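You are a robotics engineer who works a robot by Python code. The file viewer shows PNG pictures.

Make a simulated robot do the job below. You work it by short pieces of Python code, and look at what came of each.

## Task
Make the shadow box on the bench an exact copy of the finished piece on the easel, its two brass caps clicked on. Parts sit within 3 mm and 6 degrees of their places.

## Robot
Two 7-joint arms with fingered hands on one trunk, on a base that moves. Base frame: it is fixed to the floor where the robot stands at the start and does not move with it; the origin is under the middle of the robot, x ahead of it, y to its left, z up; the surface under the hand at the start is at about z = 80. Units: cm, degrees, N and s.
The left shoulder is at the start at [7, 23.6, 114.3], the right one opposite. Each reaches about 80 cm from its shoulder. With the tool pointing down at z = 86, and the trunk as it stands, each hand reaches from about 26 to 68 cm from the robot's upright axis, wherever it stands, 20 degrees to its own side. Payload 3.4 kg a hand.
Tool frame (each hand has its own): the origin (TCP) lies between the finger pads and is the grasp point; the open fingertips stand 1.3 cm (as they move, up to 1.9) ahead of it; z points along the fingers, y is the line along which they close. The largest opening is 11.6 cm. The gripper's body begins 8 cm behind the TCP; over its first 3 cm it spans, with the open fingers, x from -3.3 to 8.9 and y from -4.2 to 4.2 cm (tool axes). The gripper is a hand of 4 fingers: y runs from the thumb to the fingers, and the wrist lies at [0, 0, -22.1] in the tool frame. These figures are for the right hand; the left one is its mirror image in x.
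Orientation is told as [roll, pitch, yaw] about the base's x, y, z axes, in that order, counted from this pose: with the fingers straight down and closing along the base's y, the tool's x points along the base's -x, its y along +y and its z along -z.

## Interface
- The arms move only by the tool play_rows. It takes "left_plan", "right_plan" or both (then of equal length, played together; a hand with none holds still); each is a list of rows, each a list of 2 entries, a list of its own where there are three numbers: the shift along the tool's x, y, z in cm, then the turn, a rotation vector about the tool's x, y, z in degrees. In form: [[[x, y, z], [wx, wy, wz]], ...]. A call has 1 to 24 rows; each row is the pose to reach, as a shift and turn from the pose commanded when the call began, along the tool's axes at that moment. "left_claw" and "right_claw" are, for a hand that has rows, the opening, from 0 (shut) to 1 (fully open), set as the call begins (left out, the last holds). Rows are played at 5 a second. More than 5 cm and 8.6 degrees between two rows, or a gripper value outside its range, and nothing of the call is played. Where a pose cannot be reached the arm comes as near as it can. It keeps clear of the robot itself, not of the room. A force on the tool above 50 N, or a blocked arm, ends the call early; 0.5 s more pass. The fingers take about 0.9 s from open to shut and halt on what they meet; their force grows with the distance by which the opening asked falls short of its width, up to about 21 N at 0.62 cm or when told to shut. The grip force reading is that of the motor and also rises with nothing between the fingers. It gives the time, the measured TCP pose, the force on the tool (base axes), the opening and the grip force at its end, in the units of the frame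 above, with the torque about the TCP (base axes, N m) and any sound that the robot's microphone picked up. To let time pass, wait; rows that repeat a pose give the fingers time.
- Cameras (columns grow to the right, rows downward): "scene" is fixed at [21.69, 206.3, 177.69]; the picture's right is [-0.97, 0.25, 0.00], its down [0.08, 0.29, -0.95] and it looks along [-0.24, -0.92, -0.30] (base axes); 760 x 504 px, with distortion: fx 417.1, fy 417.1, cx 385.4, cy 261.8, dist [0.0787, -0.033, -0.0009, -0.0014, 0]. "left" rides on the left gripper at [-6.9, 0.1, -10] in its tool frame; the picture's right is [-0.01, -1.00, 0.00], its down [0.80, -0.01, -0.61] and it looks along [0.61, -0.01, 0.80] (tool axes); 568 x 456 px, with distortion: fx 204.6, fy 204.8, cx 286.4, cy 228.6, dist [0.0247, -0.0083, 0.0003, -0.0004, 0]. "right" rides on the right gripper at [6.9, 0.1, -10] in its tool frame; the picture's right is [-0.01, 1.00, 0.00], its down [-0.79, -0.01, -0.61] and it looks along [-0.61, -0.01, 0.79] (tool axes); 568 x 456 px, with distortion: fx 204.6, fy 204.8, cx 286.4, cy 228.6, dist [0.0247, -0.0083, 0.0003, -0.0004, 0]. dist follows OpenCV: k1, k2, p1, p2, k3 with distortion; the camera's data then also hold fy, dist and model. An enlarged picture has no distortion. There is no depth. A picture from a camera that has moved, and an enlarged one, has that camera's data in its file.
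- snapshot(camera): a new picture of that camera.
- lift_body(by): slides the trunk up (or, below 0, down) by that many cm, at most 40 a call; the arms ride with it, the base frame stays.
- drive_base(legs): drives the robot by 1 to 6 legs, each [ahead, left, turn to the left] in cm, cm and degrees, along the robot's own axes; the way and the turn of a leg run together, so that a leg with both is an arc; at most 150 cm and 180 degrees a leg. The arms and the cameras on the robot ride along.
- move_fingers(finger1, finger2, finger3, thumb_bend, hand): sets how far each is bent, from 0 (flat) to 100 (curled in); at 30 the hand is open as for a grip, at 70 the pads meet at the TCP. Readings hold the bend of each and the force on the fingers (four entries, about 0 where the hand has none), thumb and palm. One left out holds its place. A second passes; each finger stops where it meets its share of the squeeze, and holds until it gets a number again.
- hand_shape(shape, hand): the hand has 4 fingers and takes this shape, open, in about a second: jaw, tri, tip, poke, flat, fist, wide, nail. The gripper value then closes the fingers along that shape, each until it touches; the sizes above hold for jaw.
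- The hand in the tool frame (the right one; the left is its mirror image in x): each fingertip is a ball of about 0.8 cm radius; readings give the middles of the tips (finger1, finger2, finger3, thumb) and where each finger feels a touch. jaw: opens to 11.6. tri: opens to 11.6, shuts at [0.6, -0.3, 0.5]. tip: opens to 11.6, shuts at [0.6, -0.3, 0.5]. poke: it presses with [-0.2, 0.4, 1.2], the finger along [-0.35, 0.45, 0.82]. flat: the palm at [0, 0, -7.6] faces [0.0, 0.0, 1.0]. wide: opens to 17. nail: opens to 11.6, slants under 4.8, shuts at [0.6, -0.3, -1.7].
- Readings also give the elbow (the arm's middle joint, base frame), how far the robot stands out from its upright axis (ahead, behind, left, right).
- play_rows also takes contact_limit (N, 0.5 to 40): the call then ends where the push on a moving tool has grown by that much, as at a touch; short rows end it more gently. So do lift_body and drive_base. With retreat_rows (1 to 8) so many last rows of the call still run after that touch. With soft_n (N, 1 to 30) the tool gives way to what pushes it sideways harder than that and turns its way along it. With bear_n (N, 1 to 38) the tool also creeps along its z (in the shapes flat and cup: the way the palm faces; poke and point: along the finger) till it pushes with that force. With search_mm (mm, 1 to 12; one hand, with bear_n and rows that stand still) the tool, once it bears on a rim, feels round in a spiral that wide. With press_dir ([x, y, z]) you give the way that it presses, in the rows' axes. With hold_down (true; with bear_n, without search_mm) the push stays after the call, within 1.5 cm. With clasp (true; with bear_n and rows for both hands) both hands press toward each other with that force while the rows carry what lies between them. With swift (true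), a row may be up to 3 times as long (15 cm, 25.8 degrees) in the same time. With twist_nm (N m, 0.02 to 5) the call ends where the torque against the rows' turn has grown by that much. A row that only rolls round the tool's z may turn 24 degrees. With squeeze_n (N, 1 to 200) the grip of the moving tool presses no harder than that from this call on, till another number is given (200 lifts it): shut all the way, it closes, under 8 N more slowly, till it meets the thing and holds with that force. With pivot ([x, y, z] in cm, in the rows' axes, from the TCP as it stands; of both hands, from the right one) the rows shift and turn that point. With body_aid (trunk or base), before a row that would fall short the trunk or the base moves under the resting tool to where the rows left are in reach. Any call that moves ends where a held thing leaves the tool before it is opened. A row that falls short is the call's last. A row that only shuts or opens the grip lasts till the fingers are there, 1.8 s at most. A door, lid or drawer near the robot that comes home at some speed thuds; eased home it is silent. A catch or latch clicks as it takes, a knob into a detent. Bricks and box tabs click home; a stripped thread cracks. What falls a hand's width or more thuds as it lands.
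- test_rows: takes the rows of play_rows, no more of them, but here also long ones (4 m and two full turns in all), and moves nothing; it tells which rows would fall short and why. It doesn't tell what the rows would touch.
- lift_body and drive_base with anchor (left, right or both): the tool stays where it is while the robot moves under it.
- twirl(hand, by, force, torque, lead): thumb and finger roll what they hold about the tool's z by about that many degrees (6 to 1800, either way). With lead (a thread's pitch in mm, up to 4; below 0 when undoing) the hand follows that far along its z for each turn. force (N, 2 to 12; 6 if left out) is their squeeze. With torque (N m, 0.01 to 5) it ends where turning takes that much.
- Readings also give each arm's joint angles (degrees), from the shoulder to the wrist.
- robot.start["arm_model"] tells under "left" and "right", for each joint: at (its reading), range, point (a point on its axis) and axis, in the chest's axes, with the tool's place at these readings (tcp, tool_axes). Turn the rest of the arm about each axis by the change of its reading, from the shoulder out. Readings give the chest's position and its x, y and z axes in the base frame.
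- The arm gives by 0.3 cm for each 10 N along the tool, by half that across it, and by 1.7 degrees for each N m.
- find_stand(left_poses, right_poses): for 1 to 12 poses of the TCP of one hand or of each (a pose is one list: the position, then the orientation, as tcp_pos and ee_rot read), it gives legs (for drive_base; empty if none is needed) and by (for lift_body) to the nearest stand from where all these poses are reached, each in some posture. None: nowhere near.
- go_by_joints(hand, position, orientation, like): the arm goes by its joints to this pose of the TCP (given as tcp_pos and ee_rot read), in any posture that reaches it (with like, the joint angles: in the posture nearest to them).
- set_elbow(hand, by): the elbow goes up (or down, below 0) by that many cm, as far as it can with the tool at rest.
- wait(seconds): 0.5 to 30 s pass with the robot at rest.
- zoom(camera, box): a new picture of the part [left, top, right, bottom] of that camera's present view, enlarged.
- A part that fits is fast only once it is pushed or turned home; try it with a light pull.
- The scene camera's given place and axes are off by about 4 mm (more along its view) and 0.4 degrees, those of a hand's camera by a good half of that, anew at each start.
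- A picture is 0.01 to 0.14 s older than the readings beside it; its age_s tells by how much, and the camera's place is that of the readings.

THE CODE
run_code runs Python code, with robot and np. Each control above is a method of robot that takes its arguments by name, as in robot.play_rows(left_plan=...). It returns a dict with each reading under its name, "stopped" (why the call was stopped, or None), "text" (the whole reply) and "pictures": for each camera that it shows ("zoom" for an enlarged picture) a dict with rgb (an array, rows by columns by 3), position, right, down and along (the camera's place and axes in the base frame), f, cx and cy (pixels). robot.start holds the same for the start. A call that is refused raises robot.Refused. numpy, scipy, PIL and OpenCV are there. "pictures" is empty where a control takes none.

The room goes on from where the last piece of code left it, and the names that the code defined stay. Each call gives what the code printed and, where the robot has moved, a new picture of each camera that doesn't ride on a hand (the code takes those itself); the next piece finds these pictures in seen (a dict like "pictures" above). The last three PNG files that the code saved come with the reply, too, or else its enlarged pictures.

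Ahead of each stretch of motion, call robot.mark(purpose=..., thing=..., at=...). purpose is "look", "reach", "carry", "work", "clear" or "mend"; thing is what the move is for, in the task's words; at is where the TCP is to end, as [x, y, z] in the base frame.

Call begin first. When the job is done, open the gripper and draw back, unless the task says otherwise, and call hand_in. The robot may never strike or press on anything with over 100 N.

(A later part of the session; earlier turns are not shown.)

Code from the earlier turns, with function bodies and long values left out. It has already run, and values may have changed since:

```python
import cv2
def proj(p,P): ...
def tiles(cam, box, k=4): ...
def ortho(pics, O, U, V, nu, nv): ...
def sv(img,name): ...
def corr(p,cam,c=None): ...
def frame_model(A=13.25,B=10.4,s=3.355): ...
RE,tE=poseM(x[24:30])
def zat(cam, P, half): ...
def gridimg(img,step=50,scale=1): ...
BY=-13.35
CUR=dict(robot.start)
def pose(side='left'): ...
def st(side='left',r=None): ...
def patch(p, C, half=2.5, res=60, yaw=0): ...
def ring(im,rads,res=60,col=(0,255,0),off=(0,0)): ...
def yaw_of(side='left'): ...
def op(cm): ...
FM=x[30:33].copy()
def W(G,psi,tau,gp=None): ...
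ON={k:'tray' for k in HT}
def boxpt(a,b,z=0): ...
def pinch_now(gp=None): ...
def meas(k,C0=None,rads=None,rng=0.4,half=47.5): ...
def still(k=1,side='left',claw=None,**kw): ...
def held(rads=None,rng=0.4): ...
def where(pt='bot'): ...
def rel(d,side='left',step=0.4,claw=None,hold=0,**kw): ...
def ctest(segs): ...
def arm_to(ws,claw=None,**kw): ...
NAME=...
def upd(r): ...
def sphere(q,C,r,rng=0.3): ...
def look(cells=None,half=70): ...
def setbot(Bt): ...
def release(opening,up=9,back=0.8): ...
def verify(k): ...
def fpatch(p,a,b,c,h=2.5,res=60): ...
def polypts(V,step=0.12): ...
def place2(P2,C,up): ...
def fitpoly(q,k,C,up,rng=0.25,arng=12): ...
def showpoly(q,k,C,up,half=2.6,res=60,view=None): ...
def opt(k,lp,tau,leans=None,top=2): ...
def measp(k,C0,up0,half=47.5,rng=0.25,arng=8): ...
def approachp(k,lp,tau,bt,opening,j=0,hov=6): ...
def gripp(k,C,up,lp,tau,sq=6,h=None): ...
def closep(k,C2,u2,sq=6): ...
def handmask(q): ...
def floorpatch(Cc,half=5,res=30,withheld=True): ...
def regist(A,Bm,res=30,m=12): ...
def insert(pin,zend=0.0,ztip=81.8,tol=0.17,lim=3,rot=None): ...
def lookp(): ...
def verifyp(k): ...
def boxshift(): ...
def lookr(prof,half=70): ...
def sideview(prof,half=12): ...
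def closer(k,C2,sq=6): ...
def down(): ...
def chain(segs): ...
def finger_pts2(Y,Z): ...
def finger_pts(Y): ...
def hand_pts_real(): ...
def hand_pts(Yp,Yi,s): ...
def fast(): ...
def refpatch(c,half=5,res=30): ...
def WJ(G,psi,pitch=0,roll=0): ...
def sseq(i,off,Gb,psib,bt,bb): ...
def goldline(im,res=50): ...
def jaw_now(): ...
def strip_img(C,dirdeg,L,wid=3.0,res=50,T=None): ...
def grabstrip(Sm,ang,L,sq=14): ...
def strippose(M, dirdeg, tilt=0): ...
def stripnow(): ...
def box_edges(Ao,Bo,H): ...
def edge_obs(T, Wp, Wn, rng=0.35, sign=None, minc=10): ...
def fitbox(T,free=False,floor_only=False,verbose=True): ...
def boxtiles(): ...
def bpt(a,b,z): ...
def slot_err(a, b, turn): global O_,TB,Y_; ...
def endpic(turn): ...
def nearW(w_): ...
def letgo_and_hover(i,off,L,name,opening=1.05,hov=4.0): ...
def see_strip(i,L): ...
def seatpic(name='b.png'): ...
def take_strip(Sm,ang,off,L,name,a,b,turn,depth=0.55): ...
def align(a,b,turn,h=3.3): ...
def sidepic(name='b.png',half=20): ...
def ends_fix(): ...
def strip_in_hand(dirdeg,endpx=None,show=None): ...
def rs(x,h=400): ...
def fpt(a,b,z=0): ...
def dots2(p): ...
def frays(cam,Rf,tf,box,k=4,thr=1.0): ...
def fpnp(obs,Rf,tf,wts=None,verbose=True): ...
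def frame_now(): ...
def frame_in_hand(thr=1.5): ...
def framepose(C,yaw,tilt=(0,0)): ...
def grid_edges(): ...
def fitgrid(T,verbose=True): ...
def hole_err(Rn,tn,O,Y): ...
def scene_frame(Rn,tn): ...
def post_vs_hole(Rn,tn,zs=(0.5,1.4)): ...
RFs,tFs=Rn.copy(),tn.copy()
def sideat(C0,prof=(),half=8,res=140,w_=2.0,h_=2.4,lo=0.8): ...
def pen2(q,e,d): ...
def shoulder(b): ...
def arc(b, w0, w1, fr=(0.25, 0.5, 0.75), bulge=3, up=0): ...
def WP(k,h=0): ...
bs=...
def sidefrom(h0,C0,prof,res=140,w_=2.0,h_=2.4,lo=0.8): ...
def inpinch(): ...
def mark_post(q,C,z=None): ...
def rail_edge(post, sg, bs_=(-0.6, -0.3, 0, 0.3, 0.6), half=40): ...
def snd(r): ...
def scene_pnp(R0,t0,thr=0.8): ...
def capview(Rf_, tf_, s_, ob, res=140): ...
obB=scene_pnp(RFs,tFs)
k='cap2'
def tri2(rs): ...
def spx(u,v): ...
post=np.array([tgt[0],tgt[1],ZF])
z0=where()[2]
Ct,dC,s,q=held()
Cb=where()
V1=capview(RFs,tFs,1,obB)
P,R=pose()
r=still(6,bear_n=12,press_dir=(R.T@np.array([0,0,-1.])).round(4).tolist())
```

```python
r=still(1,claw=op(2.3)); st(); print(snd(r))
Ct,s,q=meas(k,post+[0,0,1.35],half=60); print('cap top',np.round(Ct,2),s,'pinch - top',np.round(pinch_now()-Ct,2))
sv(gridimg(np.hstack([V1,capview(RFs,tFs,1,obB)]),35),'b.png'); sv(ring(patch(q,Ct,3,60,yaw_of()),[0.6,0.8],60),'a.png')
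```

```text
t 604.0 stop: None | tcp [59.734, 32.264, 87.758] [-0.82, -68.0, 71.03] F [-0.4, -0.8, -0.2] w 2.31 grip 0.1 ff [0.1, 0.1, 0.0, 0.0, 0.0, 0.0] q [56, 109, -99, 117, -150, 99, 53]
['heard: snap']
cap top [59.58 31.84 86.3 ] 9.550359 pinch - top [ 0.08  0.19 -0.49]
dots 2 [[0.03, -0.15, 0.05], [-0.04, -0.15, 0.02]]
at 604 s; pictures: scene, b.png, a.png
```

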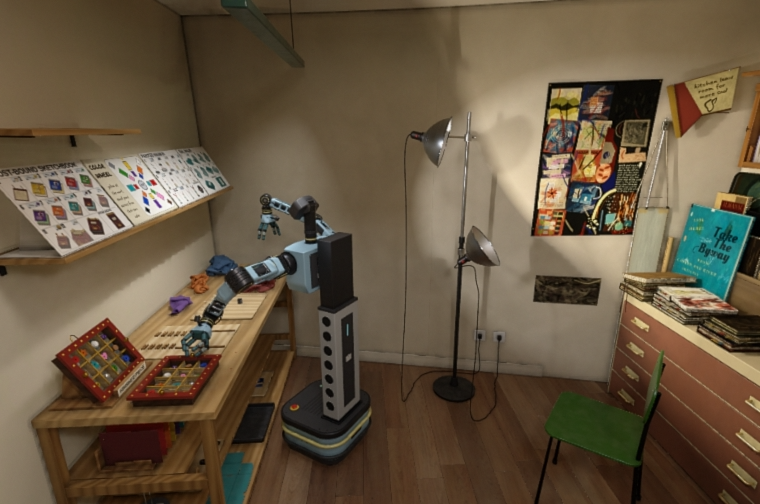

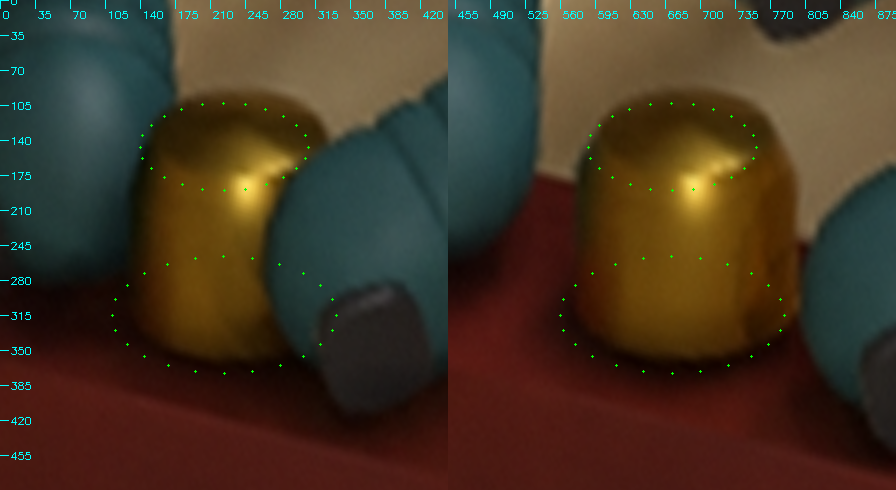

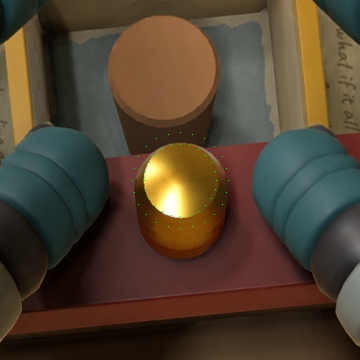

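```python
r=still(1,claw=0,squeeze_n=7); st(); print(snd(r),r.get('left_touch')); z0=pinch_now()[2]
r=rel([0,0,0.35],step=0.12,hold=3,contact_limit=4.0); st(); print(snd(r),'rose',round(pinch_now()[2]-z0,2),'mean force',r.get('left_mean force'))
sv(gridimg(np.hstack([V1,capview(RFs,tFs,1,obB)]),35),'b.png')
```

```text
t 605.5 stop: None | tcp [59.777, 32.348, 87.642] [-0.79, -67.96, 71.04] F [0.3, 1.0, 0.0] w 0.34 grip 6.9 ff [0.1, 6.3, 6.0, 0.0, 0.0, 0.0] q [56, 109, -99, 117, -150, 99, 53]
[] [None, [1.84, 0.68, 0.31], [1.91, -0.87, 0.25], None]
t 606.6 stop: stopped in row 3 (left hand): the force on the tool changed by as much as was asked; the commanded pose now lies on the row's line, as far along as the tool got | tcp [59.784, 32.322, 87.614] [-0.71, -67.98, 70.95] F [0.0, 2.0, 0.9] w 0.35 grip 6.8 ff [0.0, 7.1, 5.8, 0.0, 0.0, 0.0] q [56, 109, -99, 117, -150, 99, 53]
[] rose -0.03 mean force None
dots 2 [[0.03, -0.15, 0.05], [-0.04, -0.15, 0.02]]
at 607 s; pictures: scene, b.png
```

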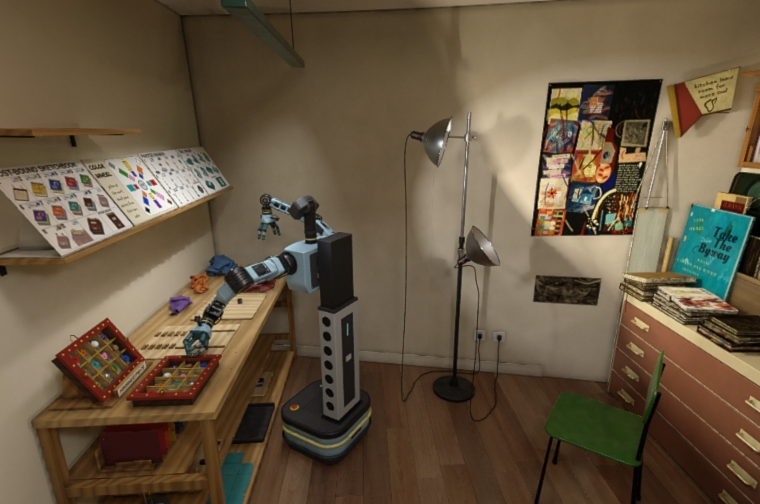

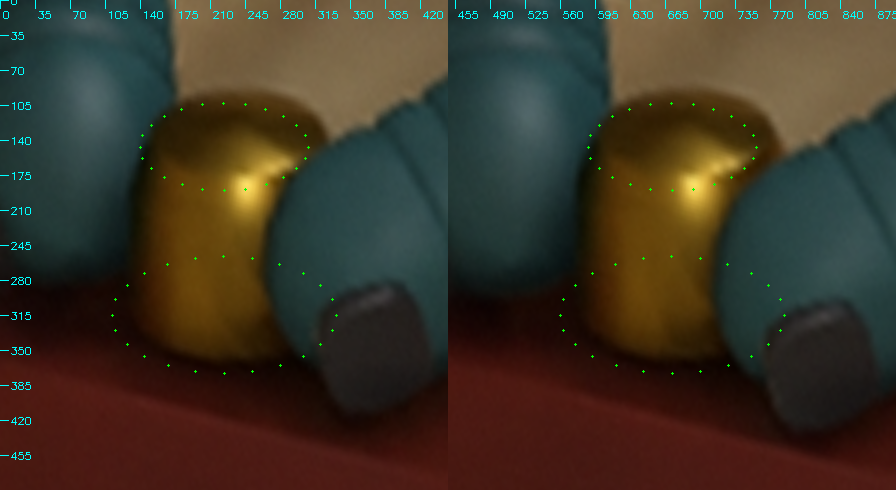

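```python
r=rel([0,0,0.24],step=0.12,hold=3,contact_limit=9.0); st(); print(snd(r),'rose',round(pinch_now()[2]-z0,2),'mean force',r.get('left_mean force'))
sv(gridimg(np.hstack([V1,capview(RFs,tFs,1,obB)]),35),'b.png')
```

```text
t 607.9 stop: None | tcp [59.906, 32.403, 87.817] [-0.31, -68.0, 70.52] F [-1.3, 1.5, -3.5] w 0.34 grip 7.3 ff [0.0, 6.4, 5.6, 0.0, 0.0, 0.0] q [56, 109, -99, 117, -150, 100, 53]
[] rose 0.17 mean force [-0.43, 1.78, -3.06]
dots 2 [[0.03, -0.15, 0.05], [-0.04, -0.15, 0.02]]
at 608 s; pictures: scene, b.png
```

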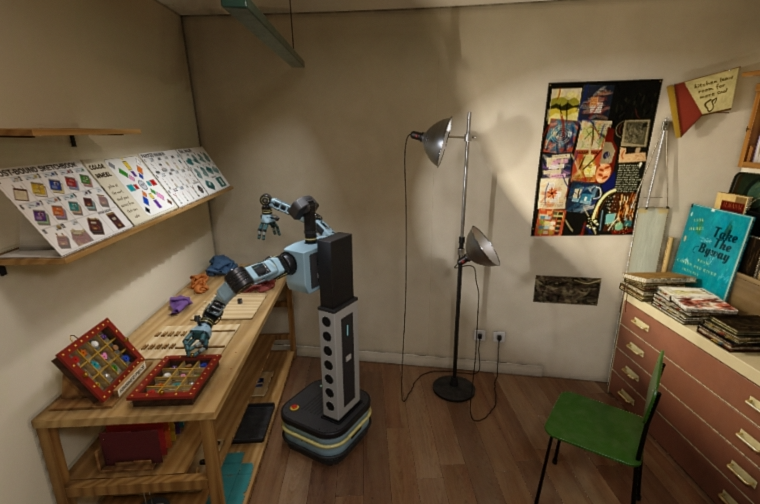

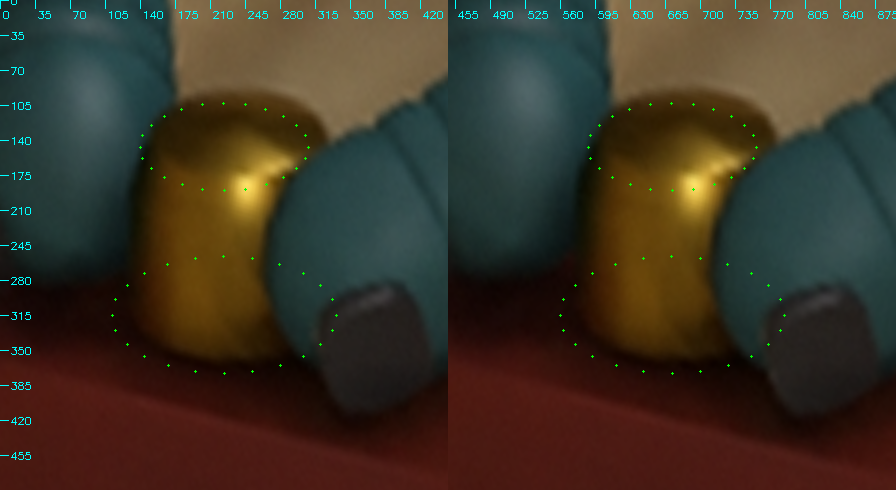

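```python
robot.mark(purpose='clear',thing=NAME[k],at=boxpt(17,0,106).round(1).tolist())
r=still(1,claw=op(3.2)); st(); print(snd(r)); ON['cap2']='post'
e=list(CUR['left_ee_rot']); G=pinch_now()
r=arm_to([W(G+[0,0,3.5],e[2],e[1]),W(G+[0,0,7],e[2],e[1]+8)],rad=2); st()
wE=W(boxpt(15,2,104),BY+90,-22); print(ctest([(bs,wE)]))
r=arm_to([wE],claw=1.0); st(); print(snd(r))
sv(robot.snapshot(camera='left')['pictures']['left']['rgb'],'a.png'); q=zat('scene',boxpt(0,0,83),56); sv(q['rgb'],'b.png')
```

```text
t 609.2 stop: None | tcp [59.886, 32.382, 87.812] [-0.48, -67.96, 70.67] F [1.2, -0.4, -1.6] w 3.28 grip 0.1 ff [0.0, 0.1, 0.1, 0.0, 0.1, 0.0] q [56, 109, -99, 117, -150, 99, 53]
[]
t 610.4 stop: None | tcp [59.916, 32.497, 94.765] [0.61, -59.67, 70.24] F [-0.7, -0.4, 0.1] w 3.29 grip 0.1 ff [0.0, 0.0, 0.0, 0.0, 0.0, 0.0] q [60, 122, -86, 124, -139, 97, 37]
('every row is in reach', [(6, [63, 126, -58, 100, -95, 100, 8])])
t 612.3 stop: None | tcp [61.466, 30.933, 105.25] [-0.34, -21.87, 76.63] F [-0.3, 0.5, -0.3] w 11.55 grip 0.1 ff [0.0, 0.0, 0.0, 0.0, 0.0, 0.0] q [66, 126, -59, 100, -96, 101, 7]
[]
at 612 s; pictures: scene, a.png, b.png
```

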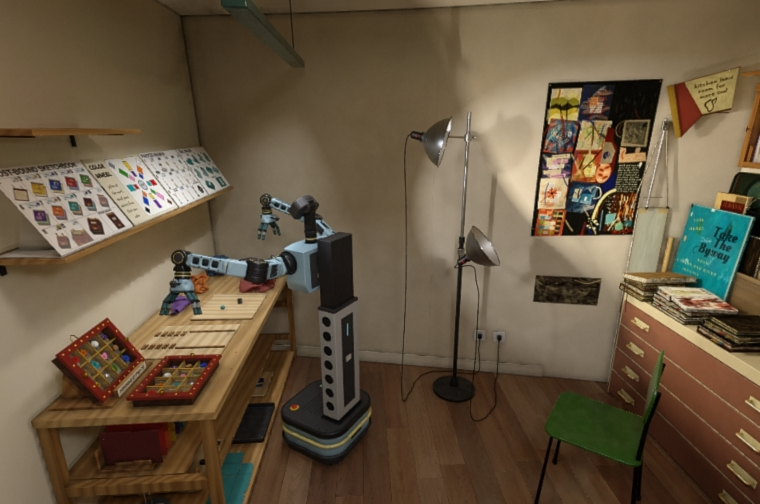

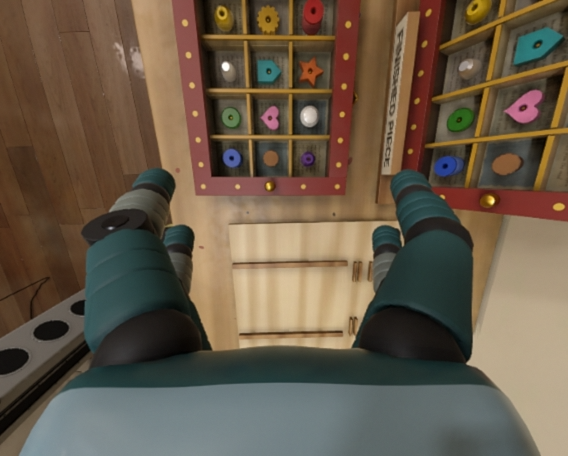

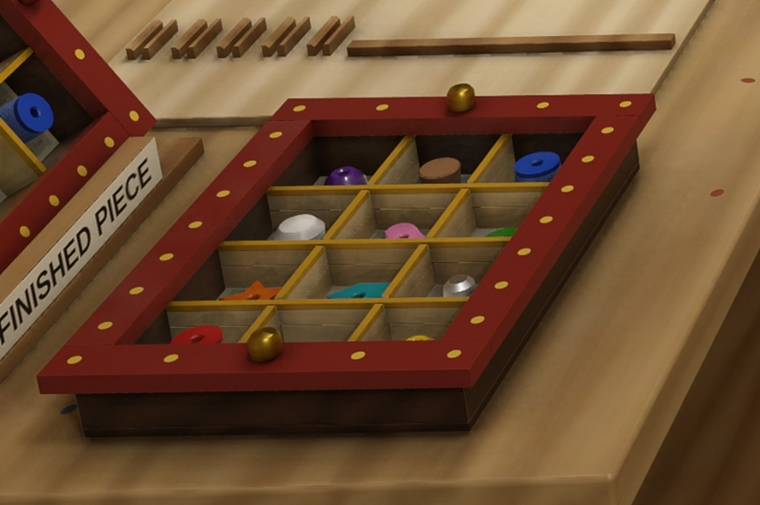

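```python
TA=[corr(p,'left') for p in tiles('left',[150,0,568,240],5)]
ob=frays('left',RFs,tFs,[150,0,400,220],k=5); Rz_,tz_=fpnp(ob,RFs,tFs); print(tz_,np.degrees(np.arctan2(Rz_[1,1],Rz_[0,1])),np.degrees(Rz_[2,:2]))
def face(T,R_,t_,dz,res=30): return ortho(T,t_+R_@[-15,12,dz],R_[:,0]/res,-R_[:,1]/res,30*res,24*res)
A=face(TA,Rz_,tz_,-3.0).copy(); E=face(TA,RE,tE,-3.0)
for a in(-9,-3,3,9):
    for b in(-6,0,6): cv2.drawMarker(A,(int((15+a)*30),int((12-b)*30)),(0,255,0),cv2.MARKER_CROSS,7,1)
sv(A,'a.png')
base=robot.snapshot(camera='scene')['pictures']['scene']; uv=proj(corr(base,'scene'),frame_model(*FM)@RE.T+tE)
TS=[corr(p,'scene') for p in tiles('scene',[uv[:,0].min()-8,uv[:,1].min()-8,uv[:,0].max()+8,uv[:,1].max()+8],6)]
sv(np.hstack([face(TS,RE,tE,-3.0,20),face(TA,RE,tE,-3.0,20)]),'b.png'); print(boxshift())
```

```text
dots [2, 3, 4, 5, 6, 7, 8, 11, 12, 13, 14, 15, 16, 17, 21] d [-0.16  0.03  0.17  0.07 -0.05  0.15] res px [0.03 0.02 0.02 0.02 0.01 0.02 0.03 0.06 0.05 0.04 0.03 0.05 0.07 0.1
 0.38]
[62.59592238 44.54419824 85.04791574] -13.175032082547686 [0.12591413 0.12473129]
Traceback (most recent call last):
  File "code194", line 10, in <module>
    sv(np.hstack([face(TS,RE,tE,-3.0,20),face(TA,RE,tE,-3.0,20)]),'b.png'); print(boxshift())
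                                                                                  ~~~~~~~~^^
  File "code65", line 5, in boxshift
    b=dict(bs);
TypeError: cannot convert dictionary update sequence element #0 to a sequence
at 612 s; pictures: a.png, b.png
```

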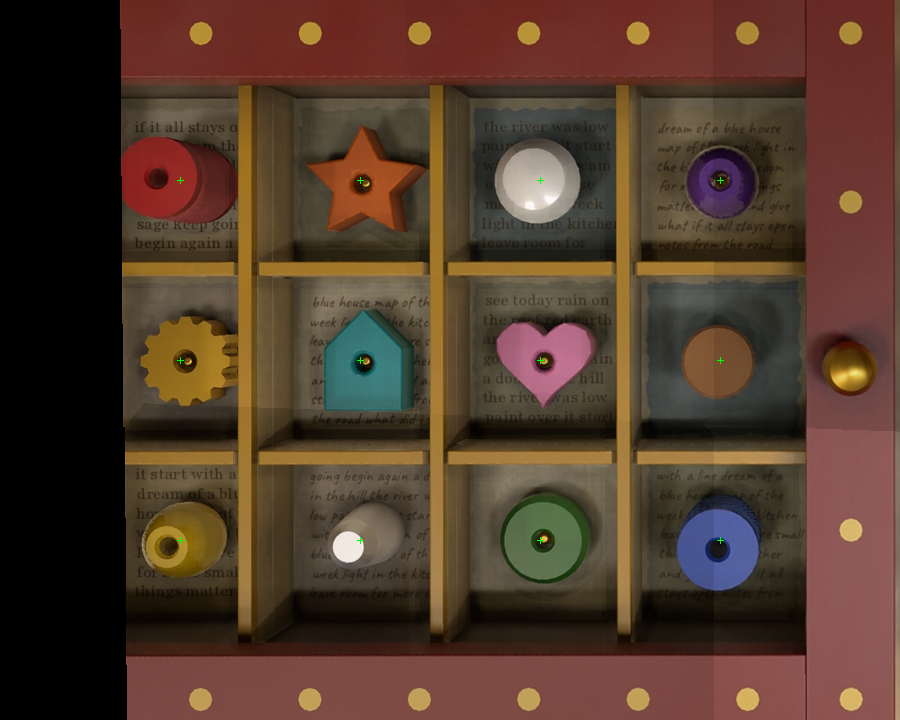

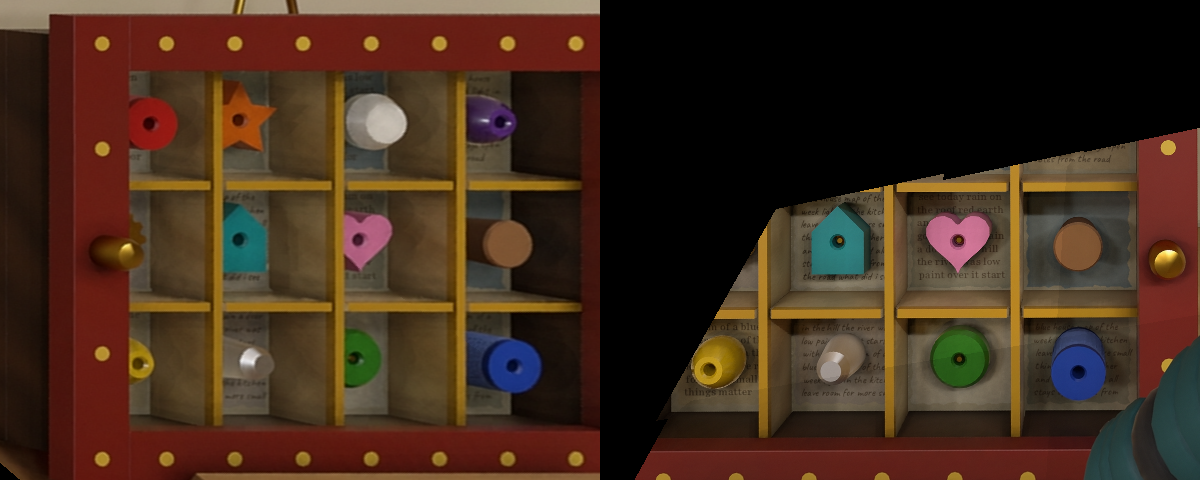

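```python
def cellface(T,R_,t_,a,b,dz,res=90,h=2.3):
    im=ortho(T,t_+R_@[a-h,b+h,dz],R_[:,0]/res,-R_[:,1]/res,int(2*h*res),int(2*h*res)).copy(); return im
ims=[cellface(TA,Rz_,tz_,-9,0,-3.25),cellface(TS,RE,tE,-9,0,-3.2)]; ims2=[cellface(TA,Rz_,tz_,-3,6,-3.05),cellface(TS,RE,tE,-3,6,-3.0)]
for im in ims+ims2:
    for an in range(0,360,30): cv2.circle(im,(int(207+150*np.cos(np.radians(an))),int(207-150*np.sin(np.radians(an)))),2,(0,255,0),-1)
    cv2.drawMarker(im,(207,207),(0,255,0),cv2.MARKER_CROSS,9,1)
sv(np.vstack([np.hstack(ims),np.hstack(ims2)]),'a.png')
```

```text
at 612 s; pictures: a.png
```

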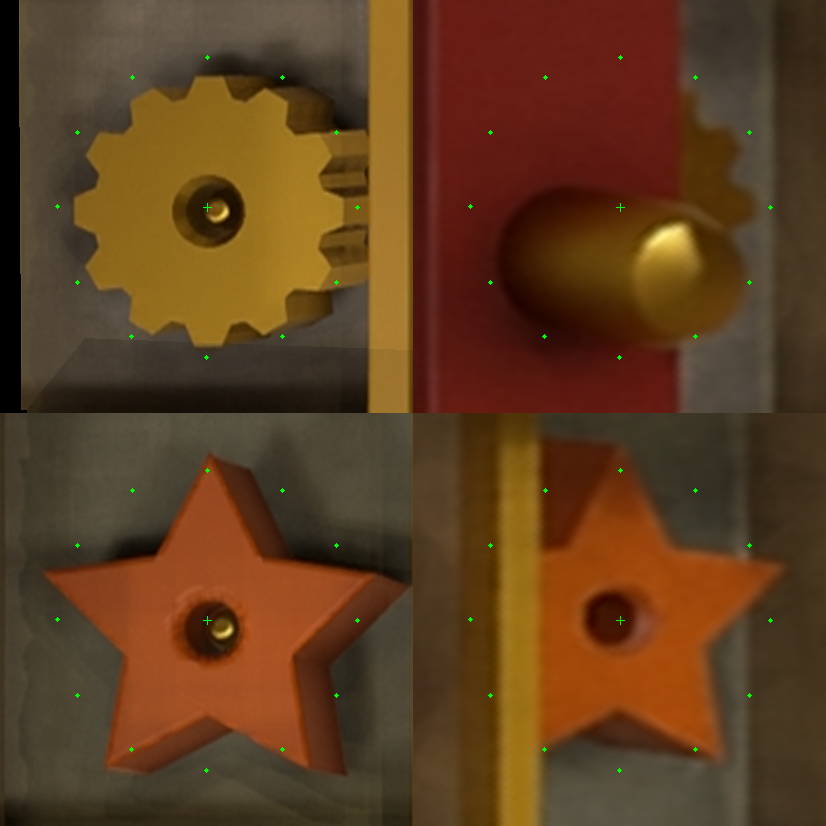

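Request:
hand_in()

```text
Handed in.
```

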